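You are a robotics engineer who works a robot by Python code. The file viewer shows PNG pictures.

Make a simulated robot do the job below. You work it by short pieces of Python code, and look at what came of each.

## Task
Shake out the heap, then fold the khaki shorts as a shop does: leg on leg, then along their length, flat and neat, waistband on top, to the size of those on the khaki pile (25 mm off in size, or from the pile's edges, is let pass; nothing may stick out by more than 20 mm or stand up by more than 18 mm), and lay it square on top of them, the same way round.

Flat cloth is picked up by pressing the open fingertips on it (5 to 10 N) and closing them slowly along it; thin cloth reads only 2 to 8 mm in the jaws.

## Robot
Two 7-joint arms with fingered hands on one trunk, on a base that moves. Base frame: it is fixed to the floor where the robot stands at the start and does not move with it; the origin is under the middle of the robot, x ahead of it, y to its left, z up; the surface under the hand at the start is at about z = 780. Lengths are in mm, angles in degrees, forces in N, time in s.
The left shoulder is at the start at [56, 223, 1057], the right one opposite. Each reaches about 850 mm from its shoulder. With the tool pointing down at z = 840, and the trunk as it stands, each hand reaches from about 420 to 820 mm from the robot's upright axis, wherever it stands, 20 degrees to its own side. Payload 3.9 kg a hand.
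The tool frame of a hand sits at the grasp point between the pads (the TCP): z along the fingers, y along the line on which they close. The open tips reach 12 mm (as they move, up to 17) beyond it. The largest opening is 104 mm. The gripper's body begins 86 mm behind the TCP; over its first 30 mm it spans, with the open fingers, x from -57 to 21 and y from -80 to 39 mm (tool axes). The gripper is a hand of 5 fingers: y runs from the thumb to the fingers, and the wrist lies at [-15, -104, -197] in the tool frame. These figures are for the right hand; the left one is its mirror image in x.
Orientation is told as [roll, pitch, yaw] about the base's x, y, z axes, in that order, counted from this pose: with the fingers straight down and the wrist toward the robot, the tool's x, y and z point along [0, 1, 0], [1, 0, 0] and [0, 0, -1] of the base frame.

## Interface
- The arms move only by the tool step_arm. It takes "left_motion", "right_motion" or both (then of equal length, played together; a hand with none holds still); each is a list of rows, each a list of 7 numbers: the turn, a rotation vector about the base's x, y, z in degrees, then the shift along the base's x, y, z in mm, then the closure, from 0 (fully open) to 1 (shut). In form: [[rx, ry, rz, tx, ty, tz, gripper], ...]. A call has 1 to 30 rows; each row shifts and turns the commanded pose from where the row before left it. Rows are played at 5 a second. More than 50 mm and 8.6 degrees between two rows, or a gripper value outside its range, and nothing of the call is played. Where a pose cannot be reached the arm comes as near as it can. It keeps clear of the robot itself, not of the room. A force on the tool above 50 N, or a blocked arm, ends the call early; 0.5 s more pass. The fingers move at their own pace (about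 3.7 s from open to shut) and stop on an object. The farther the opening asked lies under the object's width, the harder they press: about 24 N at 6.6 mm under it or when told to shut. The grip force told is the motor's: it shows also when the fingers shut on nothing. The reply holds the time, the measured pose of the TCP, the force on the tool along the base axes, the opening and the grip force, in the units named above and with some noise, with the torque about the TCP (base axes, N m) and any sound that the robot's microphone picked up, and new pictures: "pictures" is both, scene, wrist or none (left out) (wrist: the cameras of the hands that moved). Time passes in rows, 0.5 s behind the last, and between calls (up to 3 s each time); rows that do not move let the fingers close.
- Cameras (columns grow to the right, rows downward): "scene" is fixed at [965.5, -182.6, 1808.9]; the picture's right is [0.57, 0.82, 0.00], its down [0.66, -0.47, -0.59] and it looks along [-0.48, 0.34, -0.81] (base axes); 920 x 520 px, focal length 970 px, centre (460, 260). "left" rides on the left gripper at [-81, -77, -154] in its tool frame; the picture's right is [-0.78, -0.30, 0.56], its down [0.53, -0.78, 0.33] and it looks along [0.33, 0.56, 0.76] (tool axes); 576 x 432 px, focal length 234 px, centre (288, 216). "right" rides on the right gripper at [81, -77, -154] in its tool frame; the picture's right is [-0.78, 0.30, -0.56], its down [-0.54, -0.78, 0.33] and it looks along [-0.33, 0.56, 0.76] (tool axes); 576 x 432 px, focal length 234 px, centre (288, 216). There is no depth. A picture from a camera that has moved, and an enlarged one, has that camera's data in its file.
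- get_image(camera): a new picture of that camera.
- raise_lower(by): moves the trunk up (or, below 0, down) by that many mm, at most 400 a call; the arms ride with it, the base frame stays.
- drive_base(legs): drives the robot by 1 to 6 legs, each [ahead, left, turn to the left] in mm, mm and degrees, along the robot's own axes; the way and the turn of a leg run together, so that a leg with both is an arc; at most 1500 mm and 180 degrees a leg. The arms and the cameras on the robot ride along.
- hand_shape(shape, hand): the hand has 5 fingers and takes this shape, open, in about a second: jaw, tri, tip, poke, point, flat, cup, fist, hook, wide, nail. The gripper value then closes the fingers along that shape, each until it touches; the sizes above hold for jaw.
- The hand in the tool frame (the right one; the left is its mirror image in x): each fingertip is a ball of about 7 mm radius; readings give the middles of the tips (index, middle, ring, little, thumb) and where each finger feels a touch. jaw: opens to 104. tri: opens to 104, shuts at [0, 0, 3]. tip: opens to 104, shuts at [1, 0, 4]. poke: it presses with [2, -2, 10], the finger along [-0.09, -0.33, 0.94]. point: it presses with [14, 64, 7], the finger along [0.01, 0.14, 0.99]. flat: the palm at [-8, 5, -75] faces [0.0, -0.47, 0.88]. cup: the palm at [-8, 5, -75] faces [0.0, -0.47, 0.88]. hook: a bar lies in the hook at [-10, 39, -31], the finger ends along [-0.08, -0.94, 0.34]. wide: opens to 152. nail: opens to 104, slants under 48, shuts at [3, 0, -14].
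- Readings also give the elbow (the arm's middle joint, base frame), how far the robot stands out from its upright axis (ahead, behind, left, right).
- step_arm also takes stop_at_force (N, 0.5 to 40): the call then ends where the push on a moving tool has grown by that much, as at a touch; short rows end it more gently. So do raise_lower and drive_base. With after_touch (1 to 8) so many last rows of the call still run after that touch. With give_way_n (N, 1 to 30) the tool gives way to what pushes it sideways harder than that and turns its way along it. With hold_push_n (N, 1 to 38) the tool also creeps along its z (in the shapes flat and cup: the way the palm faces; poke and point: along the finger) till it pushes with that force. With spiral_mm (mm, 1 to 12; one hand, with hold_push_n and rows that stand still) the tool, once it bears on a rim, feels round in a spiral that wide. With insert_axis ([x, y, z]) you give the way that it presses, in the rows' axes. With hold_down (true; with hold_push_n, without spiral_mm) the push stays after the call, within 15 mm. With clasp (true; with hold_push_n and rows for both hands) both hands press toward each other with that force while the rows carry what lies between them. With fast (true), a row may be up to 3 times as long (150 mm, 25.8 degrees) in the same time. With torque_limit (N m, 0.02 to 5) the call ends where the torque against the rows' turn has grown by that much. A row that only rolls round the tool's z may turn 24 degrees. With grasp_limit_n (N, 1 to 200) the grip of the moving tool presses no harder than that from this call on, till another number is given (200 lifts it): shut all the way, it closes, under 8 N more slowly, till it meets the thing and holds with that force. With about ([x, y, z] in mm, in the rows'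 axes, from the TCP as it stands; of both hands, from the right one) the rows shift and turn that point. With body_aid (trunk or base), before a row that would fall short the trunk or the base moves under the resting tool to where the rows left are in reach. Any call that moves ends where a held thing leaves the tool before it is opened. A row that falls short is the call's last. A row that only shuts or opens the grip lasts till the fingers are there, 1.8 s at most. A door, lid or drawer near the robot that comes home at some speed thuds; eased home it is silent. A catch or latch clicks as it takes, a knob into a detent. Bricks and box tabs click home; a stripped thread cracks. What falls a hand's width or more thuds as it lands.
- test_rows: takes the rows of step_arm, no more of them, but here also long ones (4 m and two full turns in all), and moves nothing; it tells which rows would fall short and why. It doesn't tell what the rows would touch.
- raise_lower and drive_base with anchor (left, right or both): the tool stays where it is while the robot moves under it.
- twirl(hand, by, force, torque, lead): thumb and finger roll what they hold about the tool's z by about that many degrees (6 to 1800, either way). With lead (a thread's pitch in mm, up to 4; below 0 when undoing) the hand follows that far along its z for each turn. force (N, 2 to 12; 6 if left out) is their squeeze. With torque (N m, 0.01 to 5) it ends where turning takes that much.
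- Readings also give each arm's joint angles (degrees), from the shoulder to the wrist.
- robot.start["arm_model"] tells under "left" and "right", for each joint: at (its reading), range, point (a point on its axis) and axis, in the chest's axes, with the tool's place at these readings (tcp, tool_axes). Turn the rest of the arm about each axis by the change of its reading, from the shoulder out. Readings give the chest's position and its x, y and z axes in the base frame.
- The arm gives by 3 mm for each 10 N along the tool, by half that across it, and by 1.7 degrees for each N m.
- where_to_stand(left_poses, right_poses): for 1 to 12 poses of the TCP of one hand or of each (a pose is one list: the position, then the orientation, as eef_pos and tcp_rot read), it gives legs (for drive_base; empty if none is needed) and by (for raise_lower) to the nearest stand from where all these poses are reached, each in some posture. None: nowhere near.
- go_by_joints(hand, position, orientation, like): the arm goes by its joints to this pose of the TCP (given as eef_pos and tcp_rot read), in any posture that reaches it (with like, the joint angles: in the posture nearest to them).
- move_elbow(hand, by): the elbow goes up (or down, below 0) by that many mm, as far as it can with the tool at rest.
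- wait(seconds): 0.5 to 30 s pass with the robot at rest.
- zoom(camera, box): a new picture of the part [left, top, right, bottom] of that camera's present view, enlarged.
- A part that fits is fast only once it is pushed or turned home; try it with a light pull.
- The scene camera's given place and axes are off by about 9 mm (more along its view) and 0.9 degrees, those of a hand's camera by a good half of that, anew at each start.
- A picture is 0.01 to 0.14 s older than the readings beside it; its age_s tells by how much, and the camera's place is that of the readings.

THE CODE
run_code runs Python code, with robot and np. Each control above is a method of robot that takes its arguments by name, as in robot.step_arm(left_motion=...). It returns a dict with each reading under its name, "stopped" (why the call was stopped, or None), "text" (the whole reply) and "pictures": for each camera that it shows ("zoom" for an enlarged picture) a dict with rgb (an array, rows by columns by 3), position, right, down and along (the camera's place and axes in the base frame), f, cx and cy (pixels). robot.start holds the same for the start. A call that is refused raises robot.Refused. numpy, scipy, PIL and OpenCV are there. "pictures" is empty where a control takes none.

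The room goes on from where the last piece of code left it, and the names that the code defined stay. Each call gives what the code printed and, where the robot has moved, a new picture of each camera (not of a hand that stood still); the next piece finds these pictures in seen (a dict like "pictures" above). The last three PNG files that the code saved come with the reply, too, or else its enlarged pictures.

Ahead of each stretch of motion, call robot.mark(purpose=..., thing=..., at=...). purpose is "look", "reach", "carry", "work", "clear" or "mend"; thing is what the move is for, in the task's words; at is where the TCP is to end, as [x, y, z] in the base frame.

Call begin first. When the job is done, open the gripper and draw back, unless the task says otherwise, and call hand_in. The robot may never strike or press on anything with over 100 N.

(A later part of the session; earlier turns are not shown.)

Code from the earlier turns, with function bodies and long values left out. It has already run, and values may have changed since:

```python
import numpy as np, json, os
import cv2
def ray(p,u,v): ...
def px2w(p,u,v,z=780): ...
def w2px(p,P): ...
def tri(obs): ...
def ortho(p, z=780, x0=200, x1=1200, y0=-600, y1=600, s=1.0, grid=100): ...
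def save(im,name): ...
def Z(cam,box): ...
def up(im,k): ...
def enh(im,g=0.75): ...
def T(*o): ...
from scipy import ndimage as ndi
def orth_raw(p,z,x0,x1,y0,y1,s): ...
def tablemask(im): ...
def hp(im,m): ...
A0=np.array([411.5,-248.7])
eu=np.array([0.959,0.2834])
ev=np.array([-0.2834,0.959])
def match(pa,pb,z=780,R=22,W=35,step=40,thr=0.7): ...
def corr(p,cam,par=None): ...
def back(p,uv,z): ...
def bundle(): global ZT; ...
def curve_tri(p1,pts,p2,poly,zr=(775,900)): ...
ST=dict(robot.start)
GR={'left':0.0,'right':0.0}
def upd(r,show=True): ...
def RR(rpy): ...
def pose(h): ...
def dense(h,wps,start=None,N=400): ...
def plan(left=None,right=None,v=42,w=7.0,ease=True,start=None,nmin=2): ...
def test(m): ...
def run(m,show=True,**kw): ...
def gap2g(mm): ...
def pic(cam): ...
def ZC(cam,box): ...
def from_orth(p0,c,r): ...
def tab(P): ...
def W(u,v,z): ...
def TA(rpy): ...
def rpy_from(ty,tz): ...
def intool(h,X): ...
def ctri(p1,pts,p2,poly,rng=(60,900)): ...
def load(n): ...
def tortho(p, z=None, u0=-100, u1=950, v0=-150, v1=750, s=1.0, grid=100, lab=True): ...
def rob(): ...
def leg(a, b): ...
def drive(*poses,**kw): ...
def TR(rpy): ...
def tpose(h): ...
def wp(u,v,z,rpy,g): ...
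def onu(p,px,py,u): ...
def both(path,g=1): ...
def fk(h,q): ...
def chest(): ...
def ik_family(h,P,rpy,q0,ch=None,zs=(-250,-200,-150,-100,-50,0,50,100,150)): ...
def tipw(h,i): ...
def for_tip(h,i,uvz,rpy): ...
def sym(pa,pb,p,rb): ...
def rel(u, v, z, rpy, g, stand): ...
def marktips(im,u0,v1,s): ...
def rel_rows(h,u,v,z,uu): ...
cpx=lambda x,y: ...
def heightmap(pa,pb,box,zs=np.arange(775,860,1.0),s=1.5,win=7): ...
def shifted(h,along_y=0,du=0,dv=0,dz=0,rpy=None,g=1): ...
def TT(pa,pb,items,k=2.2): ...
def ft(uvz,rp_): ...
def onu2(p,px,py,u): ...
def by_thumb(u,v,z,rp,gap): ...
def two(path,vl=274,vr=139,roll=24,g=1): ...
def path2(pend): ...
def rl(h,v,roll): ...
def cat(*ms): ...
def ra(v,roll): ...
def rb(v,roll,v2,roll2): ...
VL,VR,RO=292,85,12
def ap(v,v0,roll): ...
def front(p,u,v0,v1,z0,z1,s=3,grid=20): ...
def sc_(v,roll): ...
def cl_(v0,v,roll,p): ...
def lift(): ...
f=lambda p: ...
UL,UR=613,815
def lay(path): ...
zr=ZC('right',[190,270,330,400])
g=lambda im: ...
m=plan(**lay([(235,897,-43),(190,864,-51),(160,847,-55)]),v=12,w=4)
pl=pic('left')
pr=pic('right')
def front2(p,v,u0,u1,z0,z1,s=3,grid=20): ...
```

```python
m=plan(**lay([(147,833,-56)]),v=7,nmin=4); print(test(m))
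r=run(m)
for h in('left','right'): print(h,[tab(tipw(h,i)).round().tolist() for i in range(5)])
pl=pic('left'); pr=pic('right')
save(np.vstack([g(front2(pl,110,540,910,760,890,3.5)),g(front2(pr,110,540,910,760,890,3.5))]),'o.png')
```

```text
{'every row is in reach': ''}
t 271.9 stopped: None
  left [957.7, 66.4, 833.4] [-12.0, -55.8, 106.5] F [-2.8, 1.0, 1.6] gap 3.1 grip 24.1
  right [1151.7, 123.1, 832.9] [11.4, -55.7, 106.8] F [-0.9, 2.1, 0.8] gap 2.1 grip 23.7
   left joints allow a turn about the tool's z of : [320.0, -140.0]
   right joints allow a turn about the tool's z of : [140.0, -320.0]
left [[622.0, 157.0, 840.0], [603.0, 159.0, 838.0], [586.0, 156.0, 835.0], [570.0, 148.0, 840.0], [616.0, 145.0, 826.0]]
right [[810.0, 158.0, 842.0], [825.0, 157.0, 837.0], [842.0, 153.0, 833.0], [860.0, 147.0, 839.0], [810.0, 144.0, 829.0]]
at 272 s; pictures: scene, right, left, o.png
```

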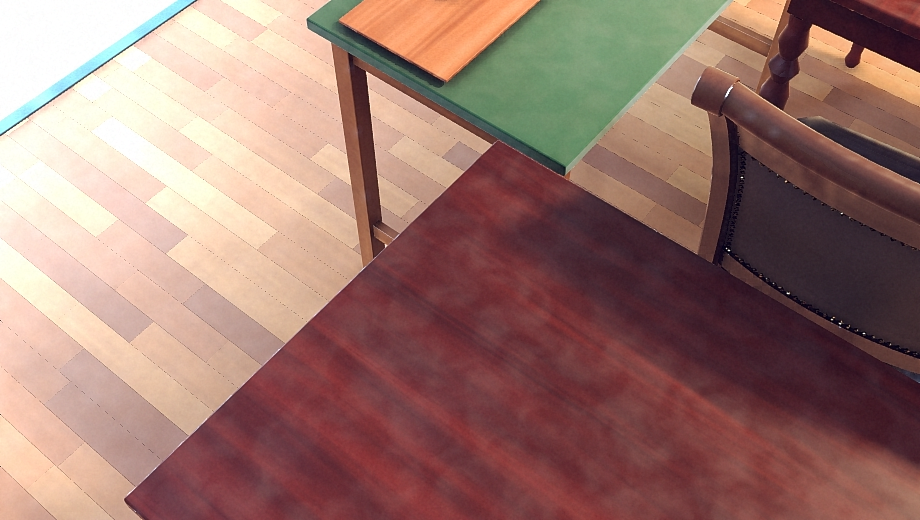

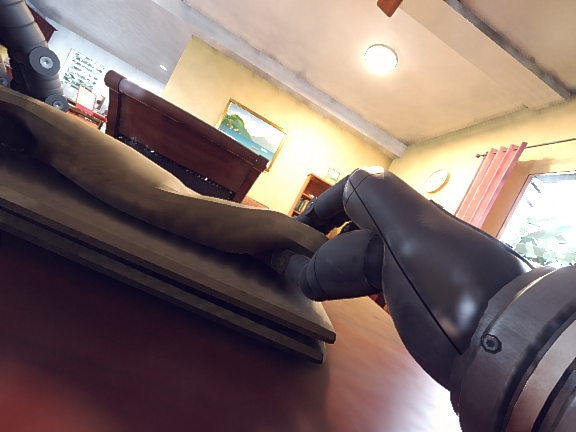

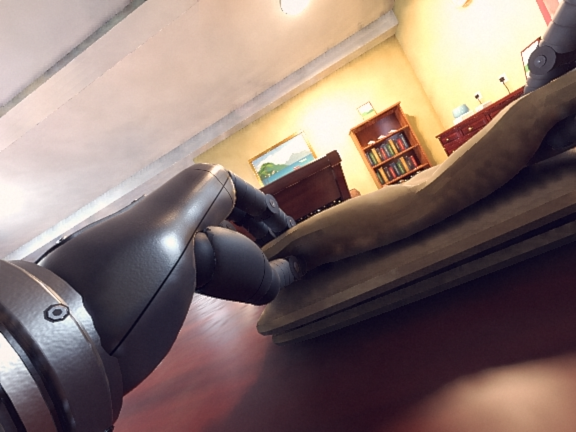

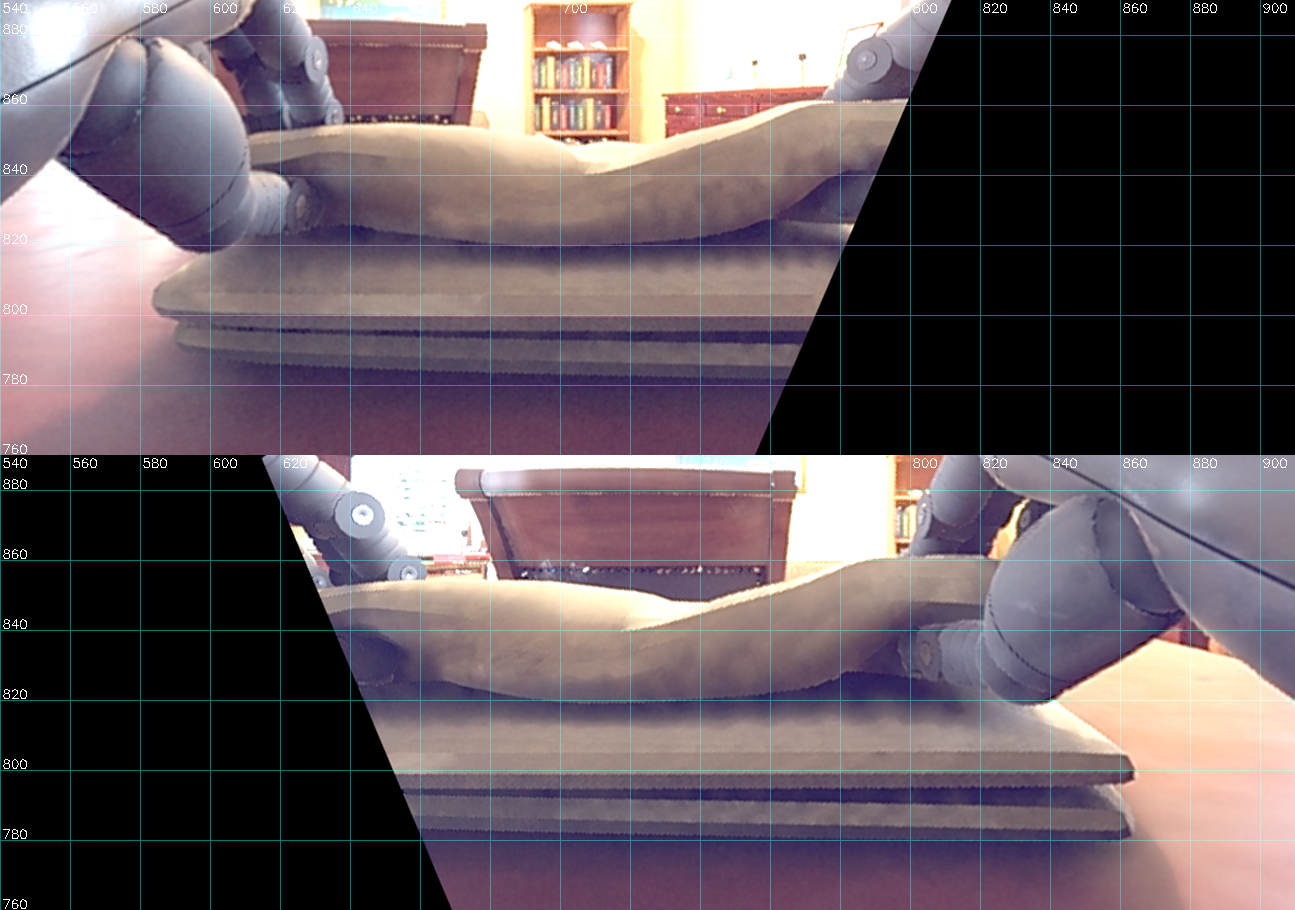

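```python
def r1(u,roll): return [by_thumb(u,143,825,[roll,-56,90],25),by_thumb(u,141,824,[roll,-56,90],50)]
def r2(u,s,roll):
    return [by_thumb(u+s*8,112,824,[roll,-54,90],56),by_thumb(u+s*18,80,826,[roll,-50,90],60),by_thumb(u+s*24,68,870,[roll,-40,90],60),wp(u+s*30,125,965,[roll,-20,90],gap2g(60)),wp(u+s*35,150,1010,[roll*0.5,-6,90],gap2g(60))]
LA,RA=r1(615,-RO),r1(812,RO)
m1=plan(left=LA,right=RA,nmin=10,ease=False)
m2=plan(left=r2(615,-1,-RO),right=r2(812,1,RO),v=16,w=4,start={'left':LA[-1],'right':RA[-1]})
m=cat(m1,m2); print(len(m1['left_motion']),len(m2['left_motion']))
mt={k:v[:30] for k,v in m.items()}; t_=test(mt); print(t_)
if 'every row is in reach' in t_:
    robot.mark(purpose='clear',thing='folded khaki shorts: let go on the pile',at=W(847,150,1010).tolist())
    r=run(m)
    pl=pic('left'); pr=pic('right')
    save(np.hstack([tortho(pl,820,520,940,50,430,1.75,50),tortho(pr,820,520,940,50,430,1.75,50)]),'o.png')
```

```text
10 17
{'every row is in reach': ''}
t 277.9 stopped: None
  left [925.7, 59.1, 1010.4] [-6.3, -6.3, 106.4] F [0.0, -0.1, -0.2] gap 60.1 grip 0.0
  right [1180.8, 135.3, 1010.0] [6.1, -6.1, 106.6] F [0.0, 0.2, -0.3] gap 58.8 grip 0.0
   left joints allow a turn about the tool's z of : [150.0, -140.0]
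   right joints allow a turn about the tool's z of : [140.0, -140.0]
at 278 s; pictures: scene, right, left, o.png
```

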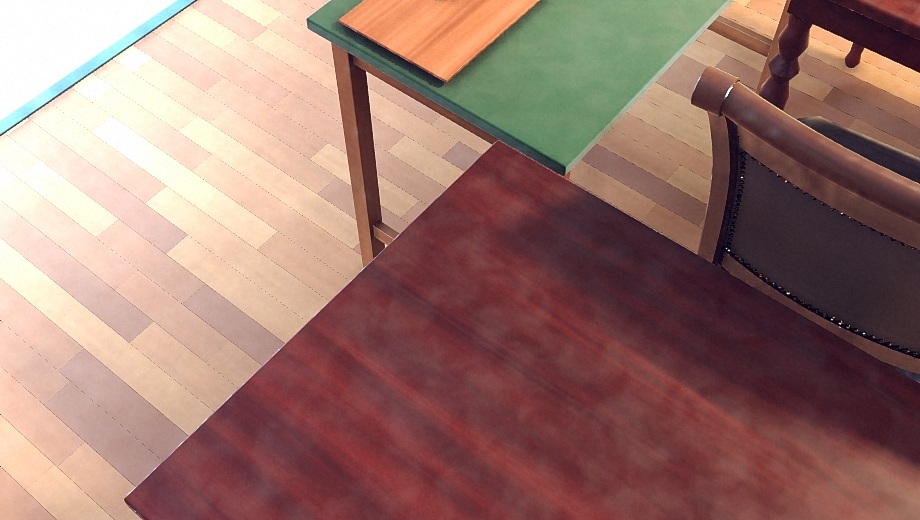

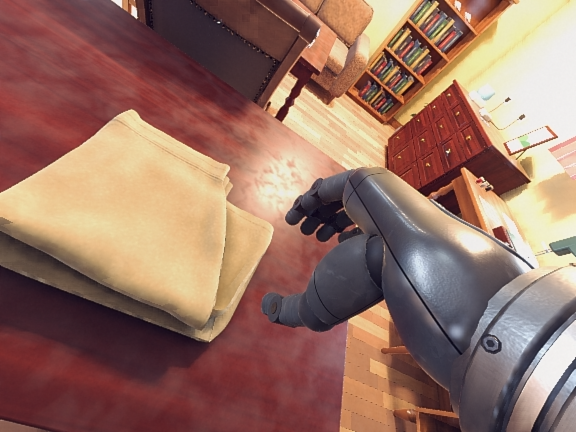

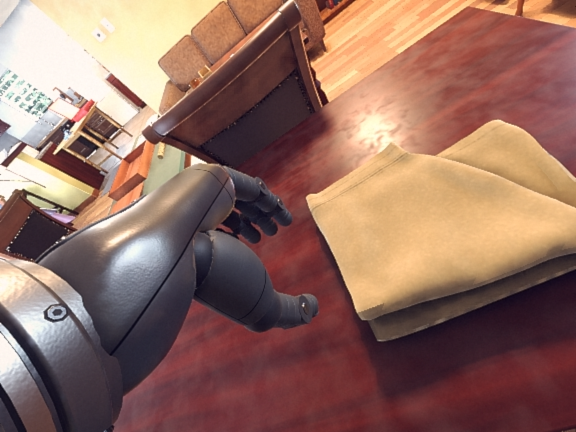

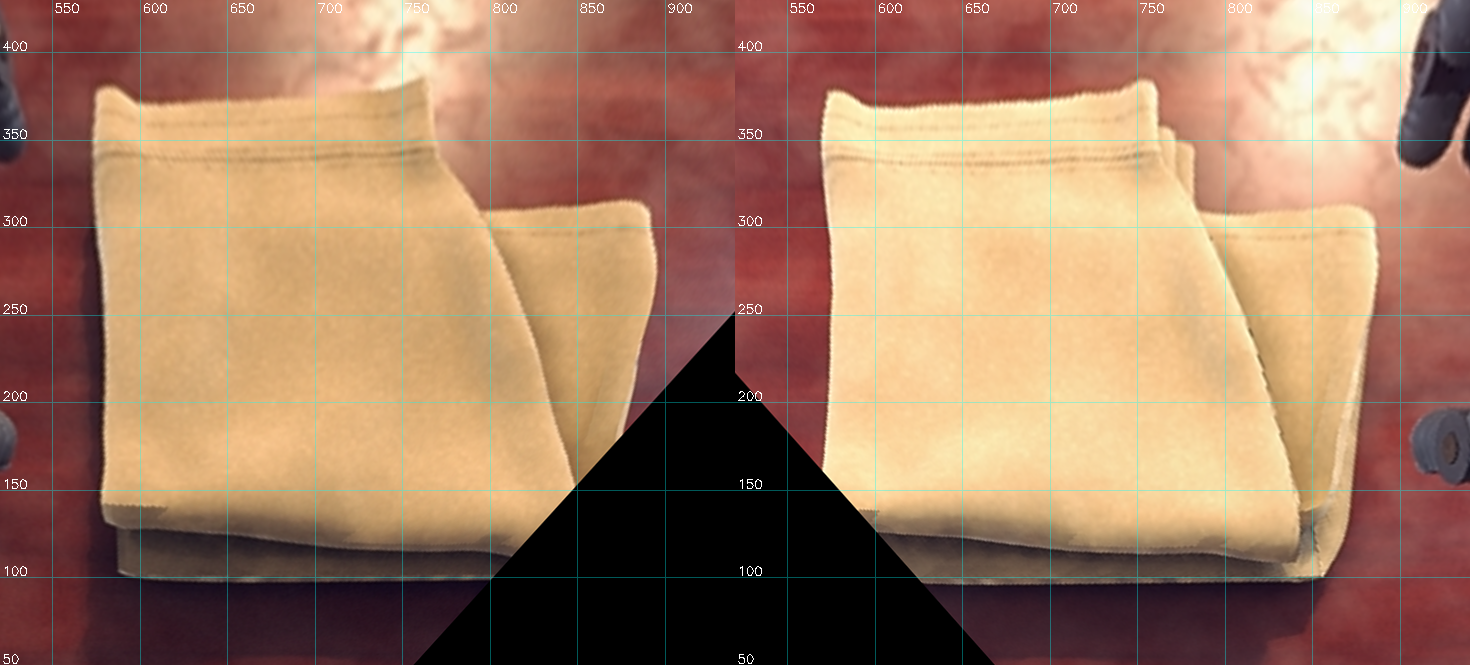

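```python
zl=ZC('left',[290,105,576,350]); zr=ZC('right',[0,100,290,350])
save(np.hstack([up(enh(zl['rgb']),1.4)[:600],up(enh(zr['rgb']),1.4)[:600]]) if zl['rgb'].shape[0]==zr['rgb'].shape[0] else enh(zl['rgb']),'z.png')
box=(550,910,80,400)
H,Q=heightmap(zl,zr,box,zs=np.arange(790,865,1.0))
us=list(range(585,890,20))
print('    ',' '.join(f'{u:4d}' for u in us))
for v in range(375,100,-15):
    i=int((400-v)*1.5); print(f'{v:4d}',' '.join((f'{int(H[i,int((u-550)*1.5)]):4d}' if Q[i,int((u-550)*1.5)]>0.6 else '   .') for u in us))
import matplotlib
cm=cv2.applyColorMap(np.clip((H-800)/55*255,0,255).astype(np.uint8),cv2.COLORMAP_TURBO)[...,::-1].copy(); cm[Q<0.55]=0
save(np.hstack([up(cm,1.3),up(tortho(zr,825,*box,1.5,50),1.3)]),'hm.png')
ZL1,ZR1=zl,zr
```

```text
585  605  625  645  665  685  705  725  745  765  785  805  825  845  865  885
 375    .  828  805    .  807  810  790    .    .    .  856  790    .    .  809    .
 360  827  835  818    .    .    .  790    .  801    .    .    .    .    .  812    .
 345  829  837    .    .    .    .    .    .    .  835    .  855    .    .  790    .
 330  827    .  863    .    .    .    .    .    .    .    .    .    .    .  798    .
 315  825    .  864    .    .    .    .    .    .  835    .    .    .    .  807    .
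 300  823    .  864    .    .    .    .    .  831  839  838    .    .    .    .    .
 285  824    .    .    .    .    .    .    .    .    .  840    .    .    .    .  835
 270  826    .    .    .    .    .    .    .    .    .  841  840    .    .  838  837
 255  828    .    .    .    .    .    .    .  834    .  842  841    .  833  837  838
 240  831    .    .    .    .    .  831    .    .    .    .  840  839    .  835  835
 225  833  838    .    .    .    .    .    .    .    .    .  840  840    .  832  831
 210  834    .    .    .    .    .    .    .    .    .  834  840  839  831  830    .
 195  835    .    .    .    .    .    .    .    .  831  832    .  837  831  826    .
 180  836    .    .    .    .    .    .    .    .    .    .    .  837    .    .    .
 165    .    .    .    .    .    .    .    .  836    .    .    .  838    .    .    .
 150    .    .  831  790  848    .    .    .    .    .    .  801    .    .    .    .
 135    .    .    .  851  850  844  844  839  839  840  841    .    .    .    .    .
 120    .    .    .  864  855  852  852  852  863    .  843    .    .    .    .    .
 105    .    .    .  830  858  857  854  864  863  815  796    .    .    .    .    .
Traceback (most recent call last):
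  File "code121", line 9, in <module>
    import matplotlib
ModuleNotFoundError: No module named 'matplotlib'
at 278 s; pictures: z.png
```

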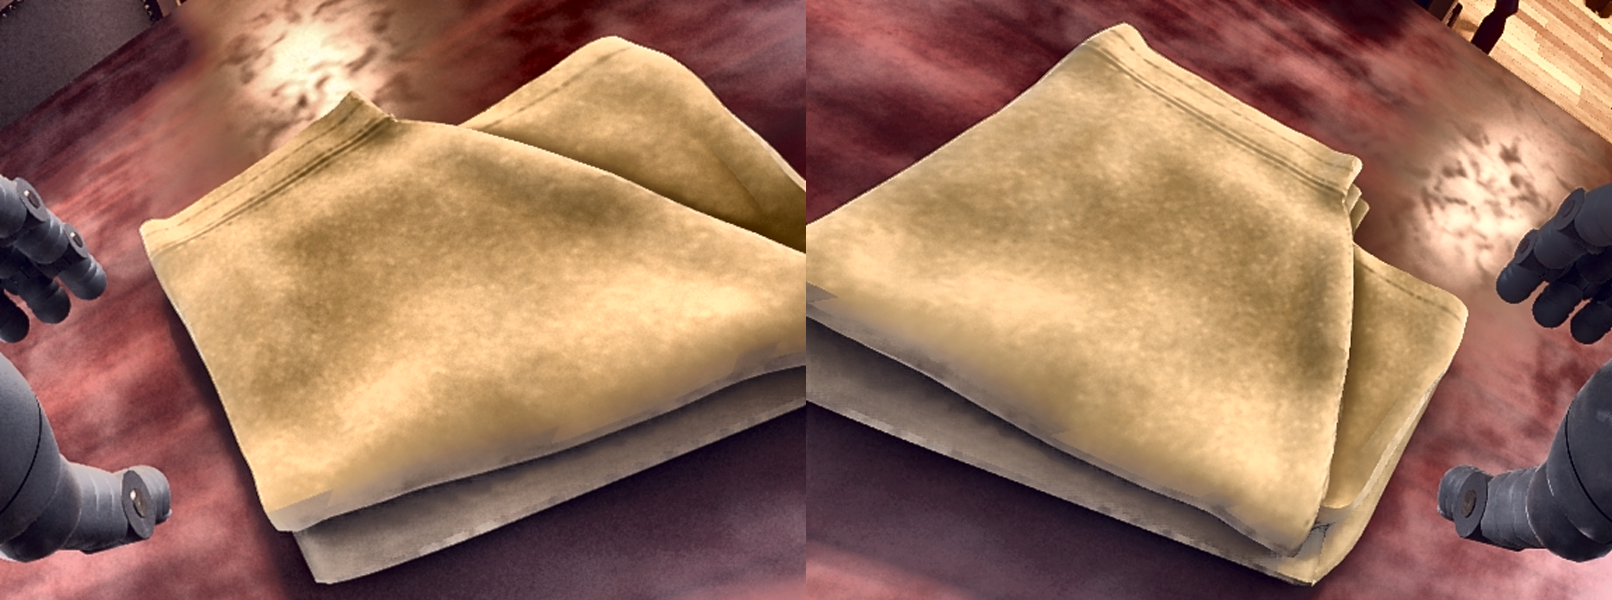

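```python
def ZA(cam,box,n=5):
    ps_=[ZC(cam,box) for _ in range(n)]; p=dict(ps_[0]); p['rgb']=np.mean([q['rgb'].astype(np.float32) for q in ps_],0).round().astype(np.uint8); return p
def hm2(pa,pb,box,zs,s=1.5,win=10,s1=1.0,s2=4):
    sc_=[]
    for z in zs:
        a=tortho(pa,z,*box,s,0).astype(np.float32).mean(2); b=tortho(pb,z,*box,s,0).astype(np.float32).mean(2)
        ok=(a>3)&(b>3); a=np.log(a+5); b=np.log(b+5)
        a=ndi.gaussian_filter(a,s1)-ndi.gaussian_filter(a,s2); b=ndi.gaussian_filter(b,s1)-ndi.gaussian_filter(b,s2)
        a/=np.sqrt(ndi.gaussian_filter(a*a,3)+1e-6); b/=np.sqrt(ndi.gaussian_filter(b*b,3)+1e-6)
        n=ndi.gaussian_filter(a*b,win); n[~ndi.binary_erosion(ok,iterations=6)]=0; sc_.append(n)
    sc_=np.array(sc_); return zs[sc_.argmax(0)],sc_.max(0)
def showH(H,Q,box,thr,us,vs,s=1.5):
    print('    ',' '.join(f'{u:4d}' for u in us))
    for v in vs:
        i=int((box[3]-v)*s); print(f'{v:4d}',' '.join((f'{int(H[i,int((u-box[0])*s)]):4d}' if Q[i,int((u-box[0])*s)]>thr else '   .') for u in us))
zl=ZA('left',[290,105,576,350]); zr=ZA('right',[0,100,290,350])
# check the rows line up between the two views (vertical offset)
a=tortho(zl,828,600,800,160,320,1.5,0).astype(np.float32).mean(2); b=tortho(zr,828,600,800,160,320,1.5,0).astype(np.float32).mean(2)
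bp=lambda x:(lambda l:ndi.gaussian_filter(l,1)-ndi.gaussian_filter(l,4))(np.log(x+5))
a,b=bp(a),bp(b)
for (y,x) in [(40,40),(40,150),(130,40),(130,150),(90,210)]:
    t=a[y:y+60,x:x+60]; s_=b[y-10:y+70,x-15:x+75]; c=cv2.matchTemplate(s_,t,cv2.TM_CCOEFF_NORMED); iy,ix=np.unravel_index(c.argmax(),c.shape); print(y,x,iy-10,ix-15,round(float(c.max()),2))
save(np.clip(np.hstack([a,b])*4000+128,0,255).astype(np.uint8),'t.png')
```

```text
40 40 3 -4 0.7
40 150 3 -3 0.86
130 40 2 -3 0.67
130 150 2 -2 0.86
90 210 3 -3 0.84
at 278 s; pictures: t.png
```

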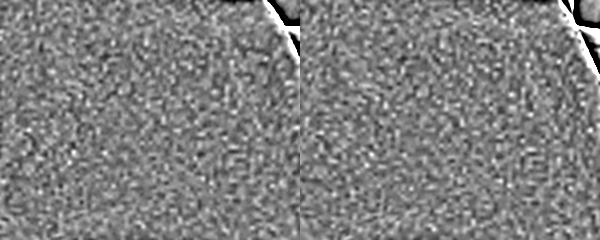

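```python
def mv(p,dv=0,du=0):
    q=dict(p); q['position']=p['position']+np.r_[dv*ev+du*eu,0]; return q
zr_=mv(zr,1.75)
box=(550,910,40,420)
H,Q=hm2(zl,zr_,box,np.arange(770,865,1.0),win=7)
showH(H,Q,box,0.42,list(range(565,900,20)),list(range(410,45,-15)))
def cmap(H,Q,thr,lo=800,hi=855):
    cm=cv2.applyColorMap(np.clip((H-lo)/(hi-lo)*255,0,255).astype(np.uint8),cv2.COLORMAP_TURBO)[...,::-1].copy(); cm[Q<thr]=0; return cm
save(np.hstack([up(cmap(H,Q,0.42),1.3),up(tortho(zr_,828,*box,1.5,50),1.3)]),'hm.png')
ZL1,ZR1=zl,zr_
```

```text
565  585  605  625  645  665  685  705  725  745  765  785  805  825  845  865  885
 410  800  804  778  779  779  780  780    .  770  810    .    .  781  785    .    .    .
 395    .  821  792  779  794  795  797  786  784    .  828    .  783    .    .    .    .
 380    .  824  809  810  773  771  773  804  772  846    .    .  783    .    .    .    .
 365    .  829  825  825  792  789  791  818  791    .    .  859    .    .    .  809  807
 350    .  830  828  841  811  807  808  831  830  834  834    .  853  770    .    .    .
 335    .  829  830  828  828  828  828  828  830  831  836    .    .  785  788    .    .
 320  825    .  832  834  845  844  843  830  830  830  833    .  806  807  808  813    .
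 305    .    .  833  835  833  831  832  833  831  831  833  835  824  828  830  832    .
 290    .    .  834  837  834  832  834  834  834  833  836  839  832  830  833  837  833
 275  825    .  836  839  834  831  833  833  833  834  836  840  860  833  834  837  836
 260    .  828  836  839  834  831  831  831  831  834  835  840  839  832  833  835  838
 245    .  830  836  839  835  831  830  830  830  833  834  839  839  831  832  836  836
 230    .  833  838  839  833  830  829  830  830  831  833  835  839    .  831  834    .
 215    .  834  840  839  833  829  830  830  830  831  831  833  839    .  830  834    .
 200    .  835  841  839  833  830  831  832  833  831  831  832  836  836  830    .    .
 185    .  836  840  838  834  833  835  836  835  831  831  832  837  836  829    .    .
 170    .  838  842  839  838  840  840  839  837  834  834  834  836  838    .    .    .
 155    .    .  846  842  845  845  845  842  839  837  837  838  838    .    .    .    .
 140    .    .    .  848  849  848  846  843  840  839  841  842  842    .    .    .    .
 125    .    .    .  830  823  823  811  819  838  770  842  844    .    .    .    .    .
 110    .    .    .  770  802  835  836  828  836  829  842  833  770    .    .    .    .
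  95    .    .    .    .  821  829  840  847  848  850  852  822    .    .    .    .    .
  80    .    .    .    .    .    .    .  781    .  783  783    .    .    .    .    .    .
  65    .    .    .    .    .    .    .    .    .    .    .    .    .    .    .    .    .
  50    .    .    .    .    .    .    .    .    .    .    .    .    .    .    .    .    .
at 278 s; pictures: hm.png
```

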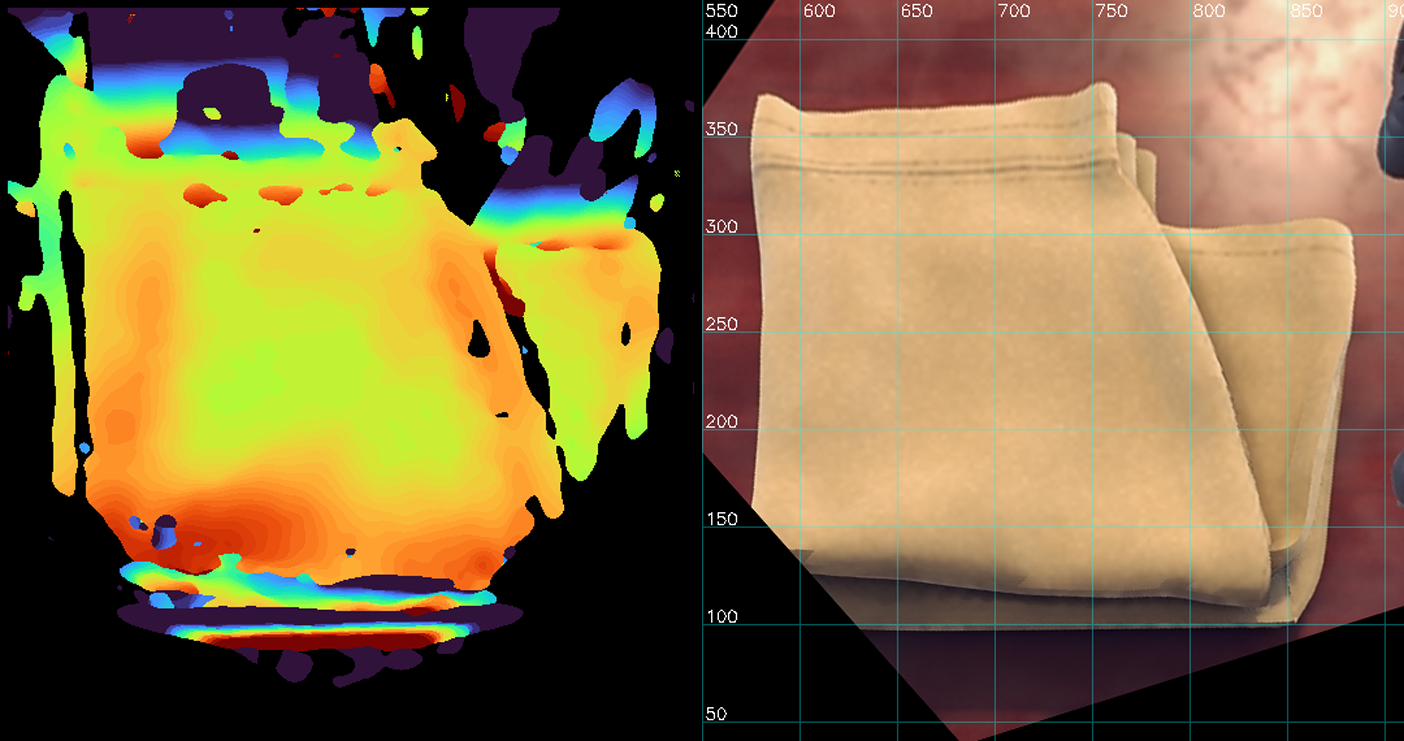

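```python
robot.mark(purpose='reach',thing='folded khaki shorts: pat the fold flat',at=W(800,150,790).tolist())
for h in('left','right'):
    r=upd(robot.hand_shape(shape='flat',hand=h),False); GR[h]=0.0
for k,v in ST.items():
    if 'fingertips' in k or 'gap' in k or 'shape' in k: print(k,v)
print(r['text'][:1500])
pl=pic('left'); pr=pic('right'); save(np.hstack([pl['rgb'],pr['rgb']]),'h.png')
```

```text
left_finger_gap 96.0
left_shape flat
left_fingertips [[-11.4, 96.2, -25.4], [9.7, 105.9, -20.3], [33.5, 96.9, -23.7], [55.2, 76.4, -37.1], [-41.0, 57.6, -46.9]]
right_finger_gap 96.0
right_shape flat
right_fingertips [[11.0, 94.1, -22.5], [-11.2, 103.0, -15.1], [-31.2, 95.9, -20.5], [-53.4, 71.8, -32.2], [46.6, 53.1, -45.6]]
time: 279.7
left_eef_pos: [925.6, 59.2, 1010.4]
left_tcp_rot: [-6.4, -6.4, 106.4]
left_force: [-0.1, 0.2, -0.1]
left_moment: [-0.03, -0.03, -0.03]
left_finger_gap: 96.0
left_grip_force: 0.0
left_shape: flat
left_fingertips: [[-11.4, 96.2, -25.4], [9.7, 105.9, -20.3], [33.5, 96.9, -23.7], [55.2, 76.4, -37.1], [-41.0, 57.6, -46.9]]
left_joint angles: [93.2, 36.5, -55.0, 106.4, 56.1, -95.7, 58.5]
left_elbow: [733.0, -245.0, 1035.0]
right_eef_pos: [1181.0, 135.4, 1010.0]
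right_tcp_rot: [6.1, -6.2, 106.5]
right_force: [0.1, 0.2, -0.2]
right_moment: [0.01, 0.04, 0.02]
right_finger_gap: 96.0
right_grip_force: 0.1
right_shape: flat
right_fingertips: [[11.0, 94.1, -22.5], [-11.2, 103.0, -15.1], [-31.2, 95.9, -20.5], [-53.4, 71.8, -32.2], [46.6, 53.1, -45.6]]
right_joint angles: [95.5, 37.2, -58.3, 105.8, 57.7, -93.8, 59.4]
right_elbow: [1513.0, -18.0, 1045.0]
trunk travel left (down, up): [-178.0, 214.0]
robot x, y, heading: [1212.8, -449.8, 106.4]
stands out: [680.0, 420.0, 480.0, 480.0]
chest position: [1208.4, -428.0, 1059.0]
chest axes: [[-0.2772, 0.9464, -0.1659], [-0.9597, -0.2811, 0.0], [-0.0467, 0.1592, 0.9861]]
at 280 s; pictures: scene, right, left, h.png
```

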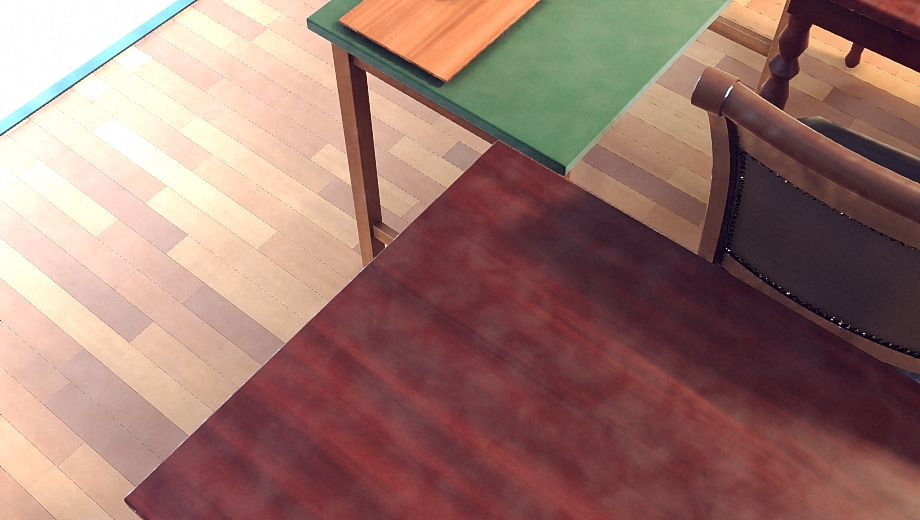

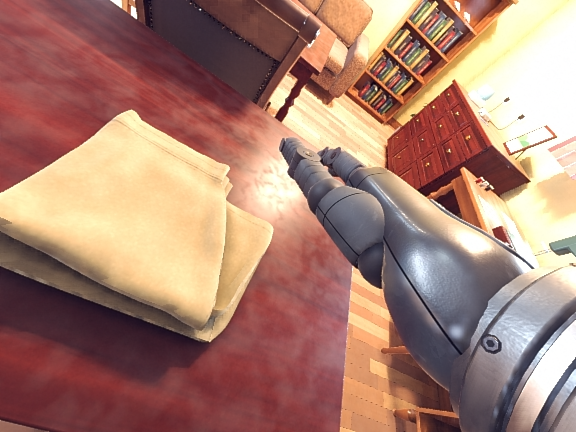

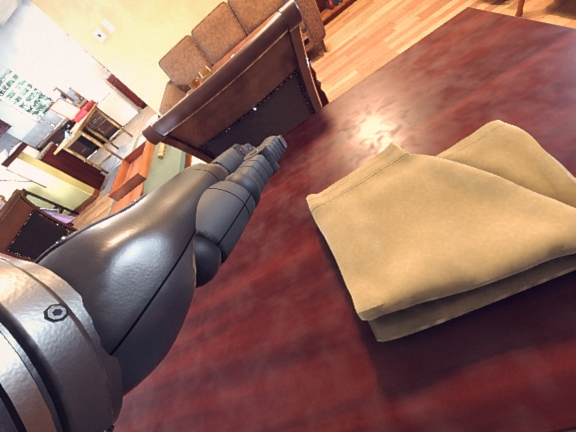

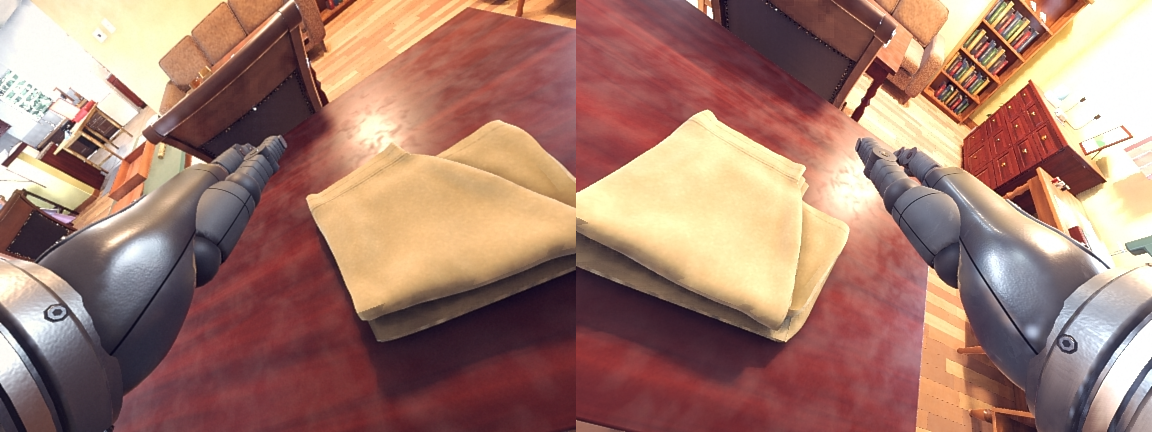

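```python
PF=-26
def fl(v,z,p=PF,ul=637,ur=800,y=15,roll=0): return wp(ul,v,z,[-roll,p,90-y],0),wp(ur,v,z,[roll,p,90+y],0)
ws=[fl(120,890,-18,615,820,8,2),fl(108,810),fl(108,776)]
d=dict(left=[w[0] for w in ws],right=[w[1] for w in ws])
for h in('left','right'):
    p_,r_,_=d[h][-1]; print(h,[tab(p_+TA(r_)@np.array(t)).round().tolist() for t in ST[h+'_fingertips']], 'cam',tab(p_+TA(r_)@np.array([81 if h=='right' else -81,-77,-154])).round())
m1=plan(left=d['left'][:2],right=d['right'][:2],v=22,w=4); m2=plan(left=d['left'][2:],right=d['right'][2:],v=8,start={h:d[h][1] for h in d})
m=cat(m1,m2); print(len(m['left_motion']),test(m))
```

```text
left [[668.0, 178.0, 841.0], [650.0, 194.0, 841.0], [624.0, 191.0, 840.0], [597.0, 173.0, 843.0], [685.0, 128.0, 843.0]] cam [680. -45. 881.]
right [[770.0, 177.0, 837.0], [789.0, 194.0, 835.0], [810.0, 191.0, 836.0], [839.0, 171.0, 836.0], [748.0, 123.0, 840.0]] cam [757. -45. 881.]
17 {'every row is in reach': ''}
at 280 s; pictures: scene
```

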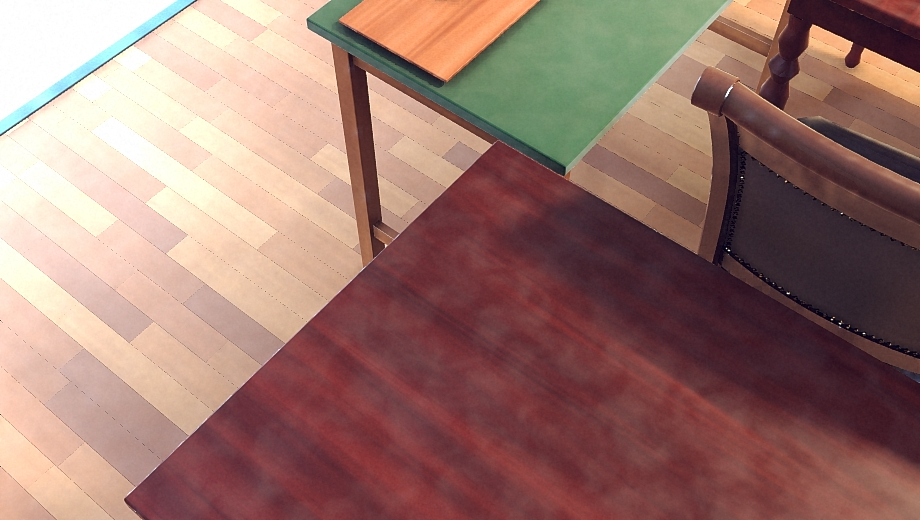

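```python
ws=[fl(128,890,-18,615,820,8,2),fl(118,815),fl(118,784)]
d=dict(left=[w[0] for w in ws],right=[w[1] for w in ws])
m=plan(left=d['left'],right=d['right'],v=15,w=4); print(len(m['left_motion']),test(m))
r=run(m)
for h in('left','right'): print(h,[tab(tipw(h,i)).round().tolist() for i in range(5)])
pl=pic('left'); pr=pic('right')
save(np.vstack([g(front2(pl,120,540,910,770,890,3.5)),g(front2(pr,120,540,910,770,890,3.5))]),'o.png')
```

```text
17 {'every row is in reach': ''}
t 283.5 stopped: None
  left [988.6, 45.1, 783.5] [0.2, -25.8, 91.8] F [-1.0, -0.1, 0.5] gap 96.0 grip 0.0
  right [1145.4, 91.4, 783.7] [0.0, -26.1, 121.1] F [0.2, 0.1, 0.2] gap 96.0 grip 0.2
   left joints allow a turn about the tool's z of : [60.0, -90.0]
   right joints allow a turn about the tool's z of : [70.0, -60.0]
left [[667.0, 188.0, 848.0], [649.0, 204.0, 848.0], [625.0, 202.0, 847.0], [597.0, 183.0, 850.0], [685.0, 138.0, 851.0]]
right [[769.0, 188.0, 847.0], [789.0, 204.0, 848.0], [813.0, 200.0, 847.0], [839.0, 181.0, 846.0], [754.0, 138.0, 851.0]]
at 284 s; pictures: scene, right, left, o.png
```

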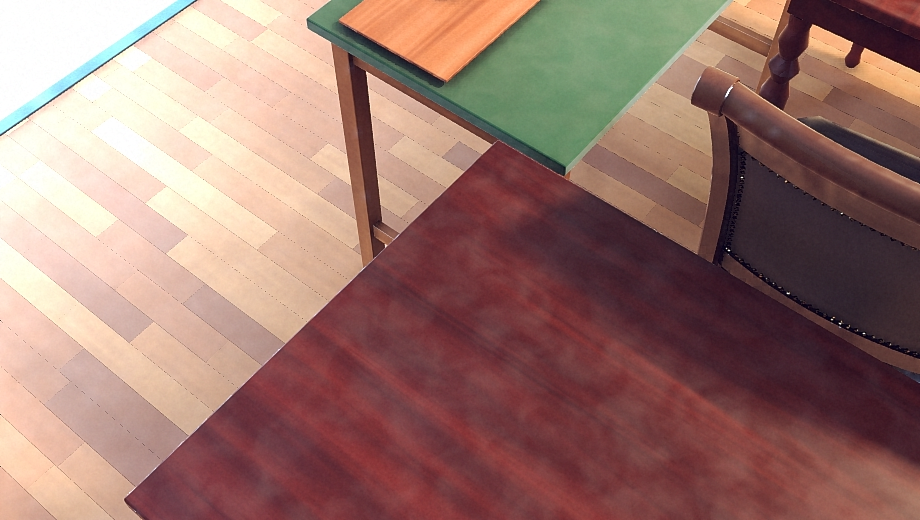

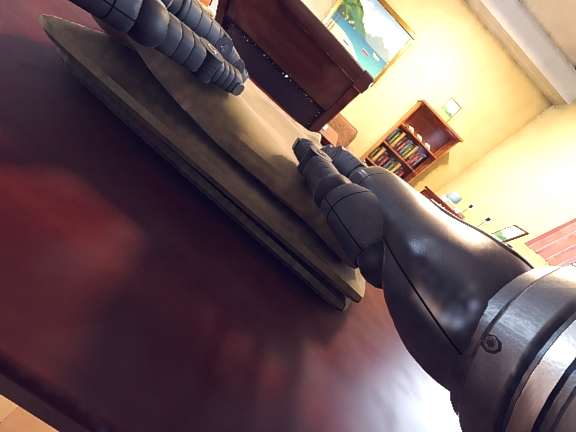

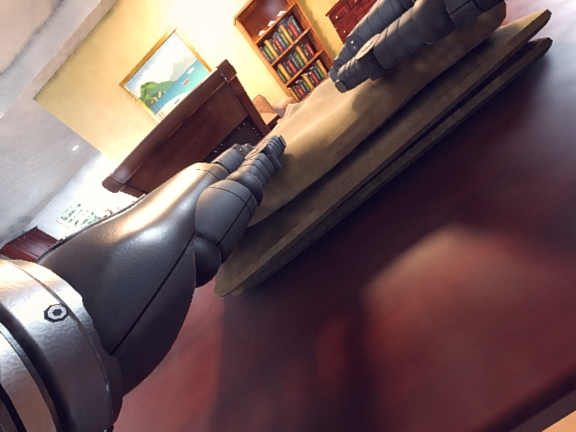

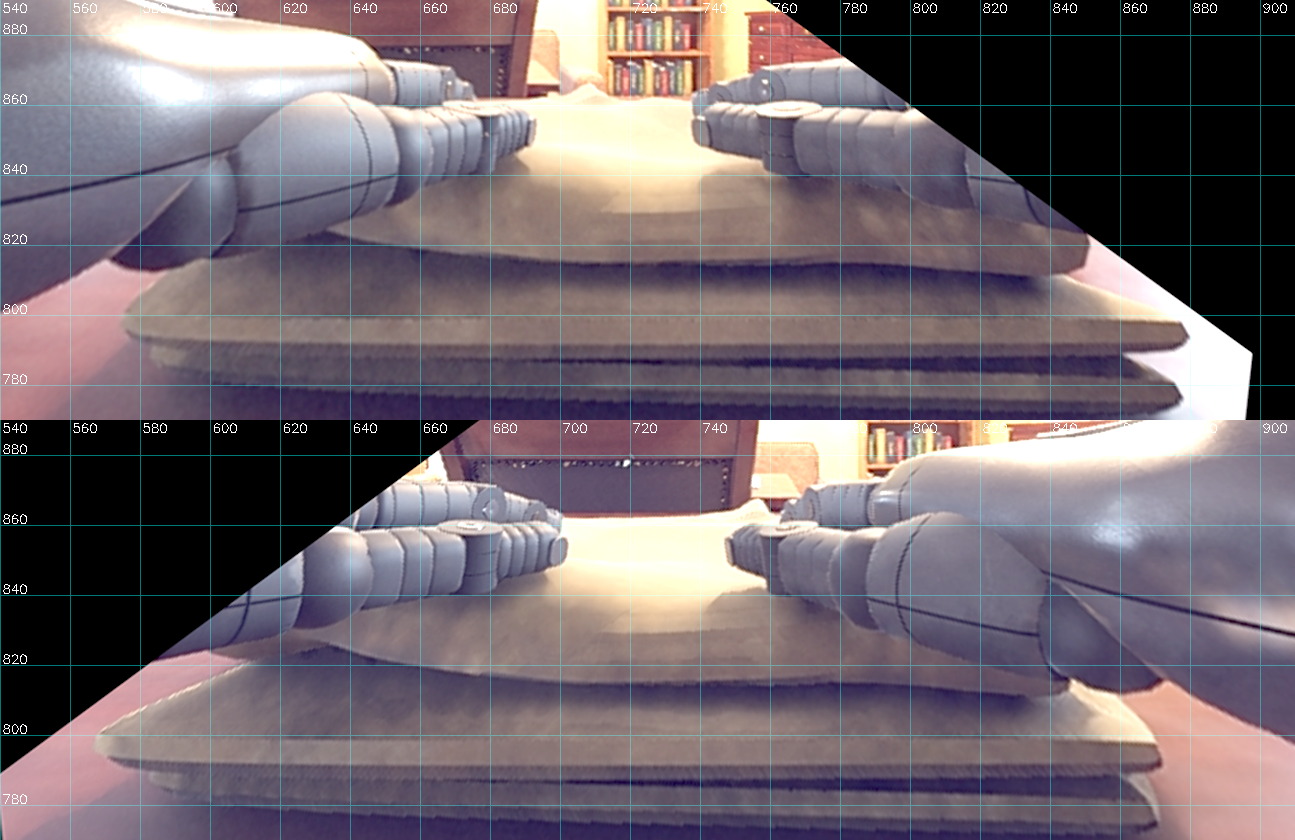

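```python
robot.mark(purpose='work',thing='folded khaki shorts: press the fold flat',at=W(800,118,766).tolist())
rows=[[0,0,0,0,0,-3,0]]*3+[[0,0,0,0,0,0,0]]*8
r=upd(robot.step_arm(left_motion=rows,right_motion=rows,hold_push_n=7))
for h in('left','right'): print(h,tpose(h),[tab(tipw(h,i)).round().tolist() for i in range(5)])
pl=pic('left'); pr=pic('right')
save(np.vstack([g(front2(pl,110,540,910,770,890,3.5)),g(front2(pr,110,540,910,770,890,3.5))]),'o.png')
print(tab(pl['position']),tab(pr['position']))
```

```text
t 286.3 stopped: None
  left [989.6, 45.4, 763.8] [0.0, -26.4, 91.8] F [-0.8, 0.4, 6.6] gap 96.0 grip 0.0
  right [1145.1, 90.6, 762.8] [0.3, -26.8, 121.0] F [0.2, 0.4, 6.6] gap 0.0 grip 0.0
   left_mean force : [-1.06, 0.13, 4.94]
   right_mean force : [0.46, 0.24, 4.84]
   left joints allow a turn about the tool's z of : [70.0, -100.0]
   right joints allow a turn about the tool's z of : [100.0, -70.0]
left (array([637.7, 118.2, 763.8]), array([ -0. , -26.4,  75.3])) [[668.0, 188.0, 829.0], [649.0, 204.0, 829.0], [625.0, 201.0, 829.0], [598.0, 182.0, 831.0], [685.0, 138.0, 831.0]]
right (array([799.7, 117.5, 762.8]), array([  0.3, -26.8, 104.5])) [[769.0, 188.0, 829.0], [789.0, 203.0, 829.0], [813.0, 199.0, 827.0], [840.0, 180.0, 827.0], [754.0, 136.0, 830.0]]
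[679.87193997 -34.37939876 863.36578707] [757.37401679 -38.36474505 864.53964445]
at 286 s; pictures: scene, right, left, o.png
```

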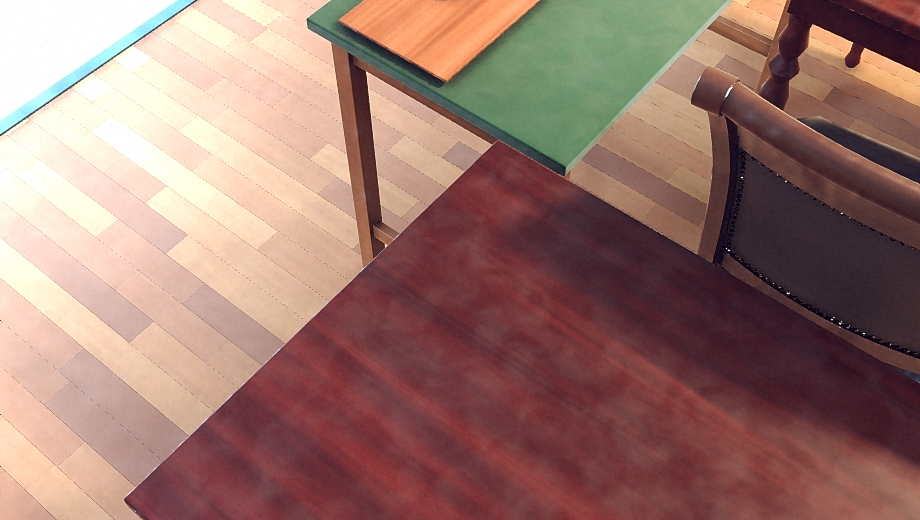

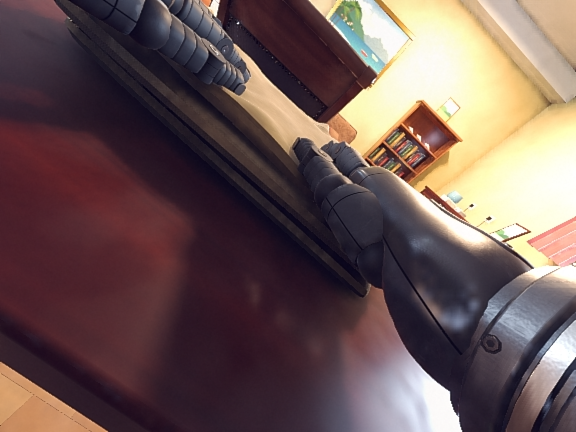

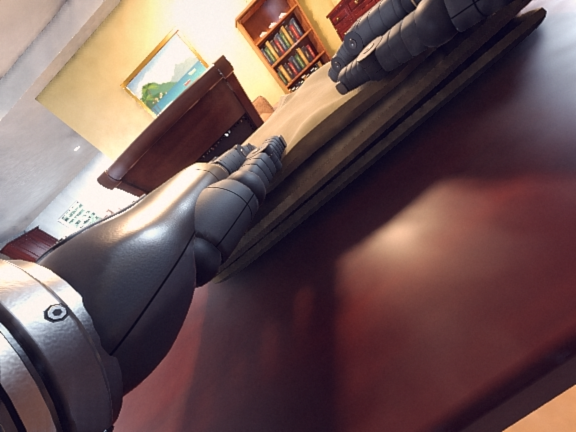

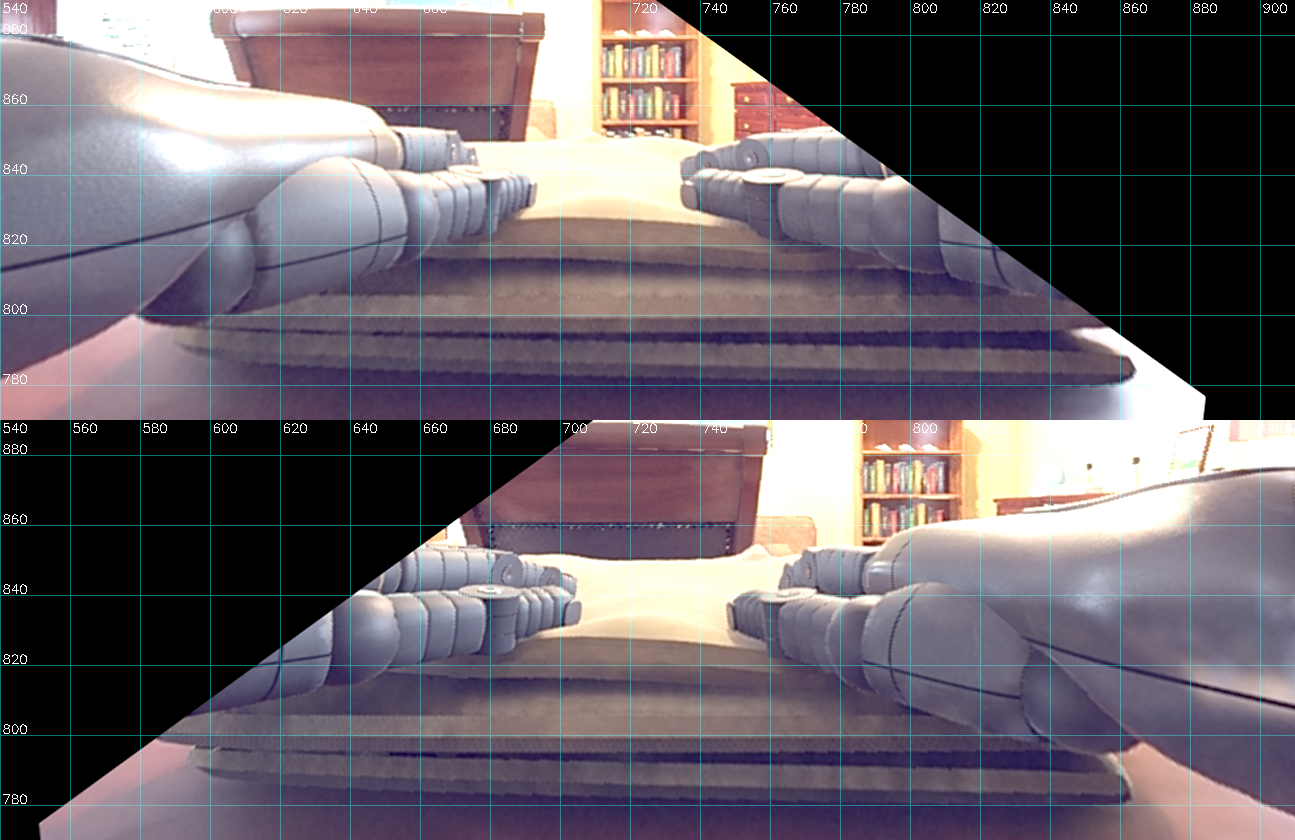

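```python
robot.mark(purpose='work',thing='folded khaki shorts: ease square with the pile',at=W(800,112,764).tolist())
rl_=[[0,0,0,*(-2.2*ev),0,0]]*5+[[0]*7]*2; rr_=[[0,0,0,*(-1.0*ev),0,0]]*5+[[0]*7]*2
old=(pl,pr)
r=upd(robot.step_arm(left_motion=rl_,right_motion=rr_,hold_push_n=5))
for h in('left','right'): print(h,tpose(h))
pl=pic('left'); pr=pic('right')
save(np.vstack([g(front2(pl,110,540,910,770,890,3.5)),g(front2(pr,110,540,910,770,890,3.5))]),'o.png')
```

```text
t 288.4 stopped: None
  left [991.1, 35.3, 764.2] [0.3, -26.2, 91.7] F [-1.2, 2.2, 5.0] gap 0.0 grip 0.1
  right [1146.8, 85.4, 763.5] [0.1, -26.5, 121.1] F [-0.9, 0.8, 4.8] gap 96.0 grip 0.1
   left_mean force : [-1.2, 3.06, 4.83]
   right_mean force : [-0.52, 0.92, 4.8]
   left joints allow a turn about the tool's z of : [70.0, -90.0]
   right joints allow a turn about the tool's z of : [100.0, -70.0]
left (array([636.3, 108.1, 764.2]), array([  0.3, -26.2,  75.2]))
right (array([799.8, 112. , 763.5]), array([ 1.000e-01, -2.650e+01,  1.046e+02]))
at 289 s; pictures: scene, right, left, o.png
```

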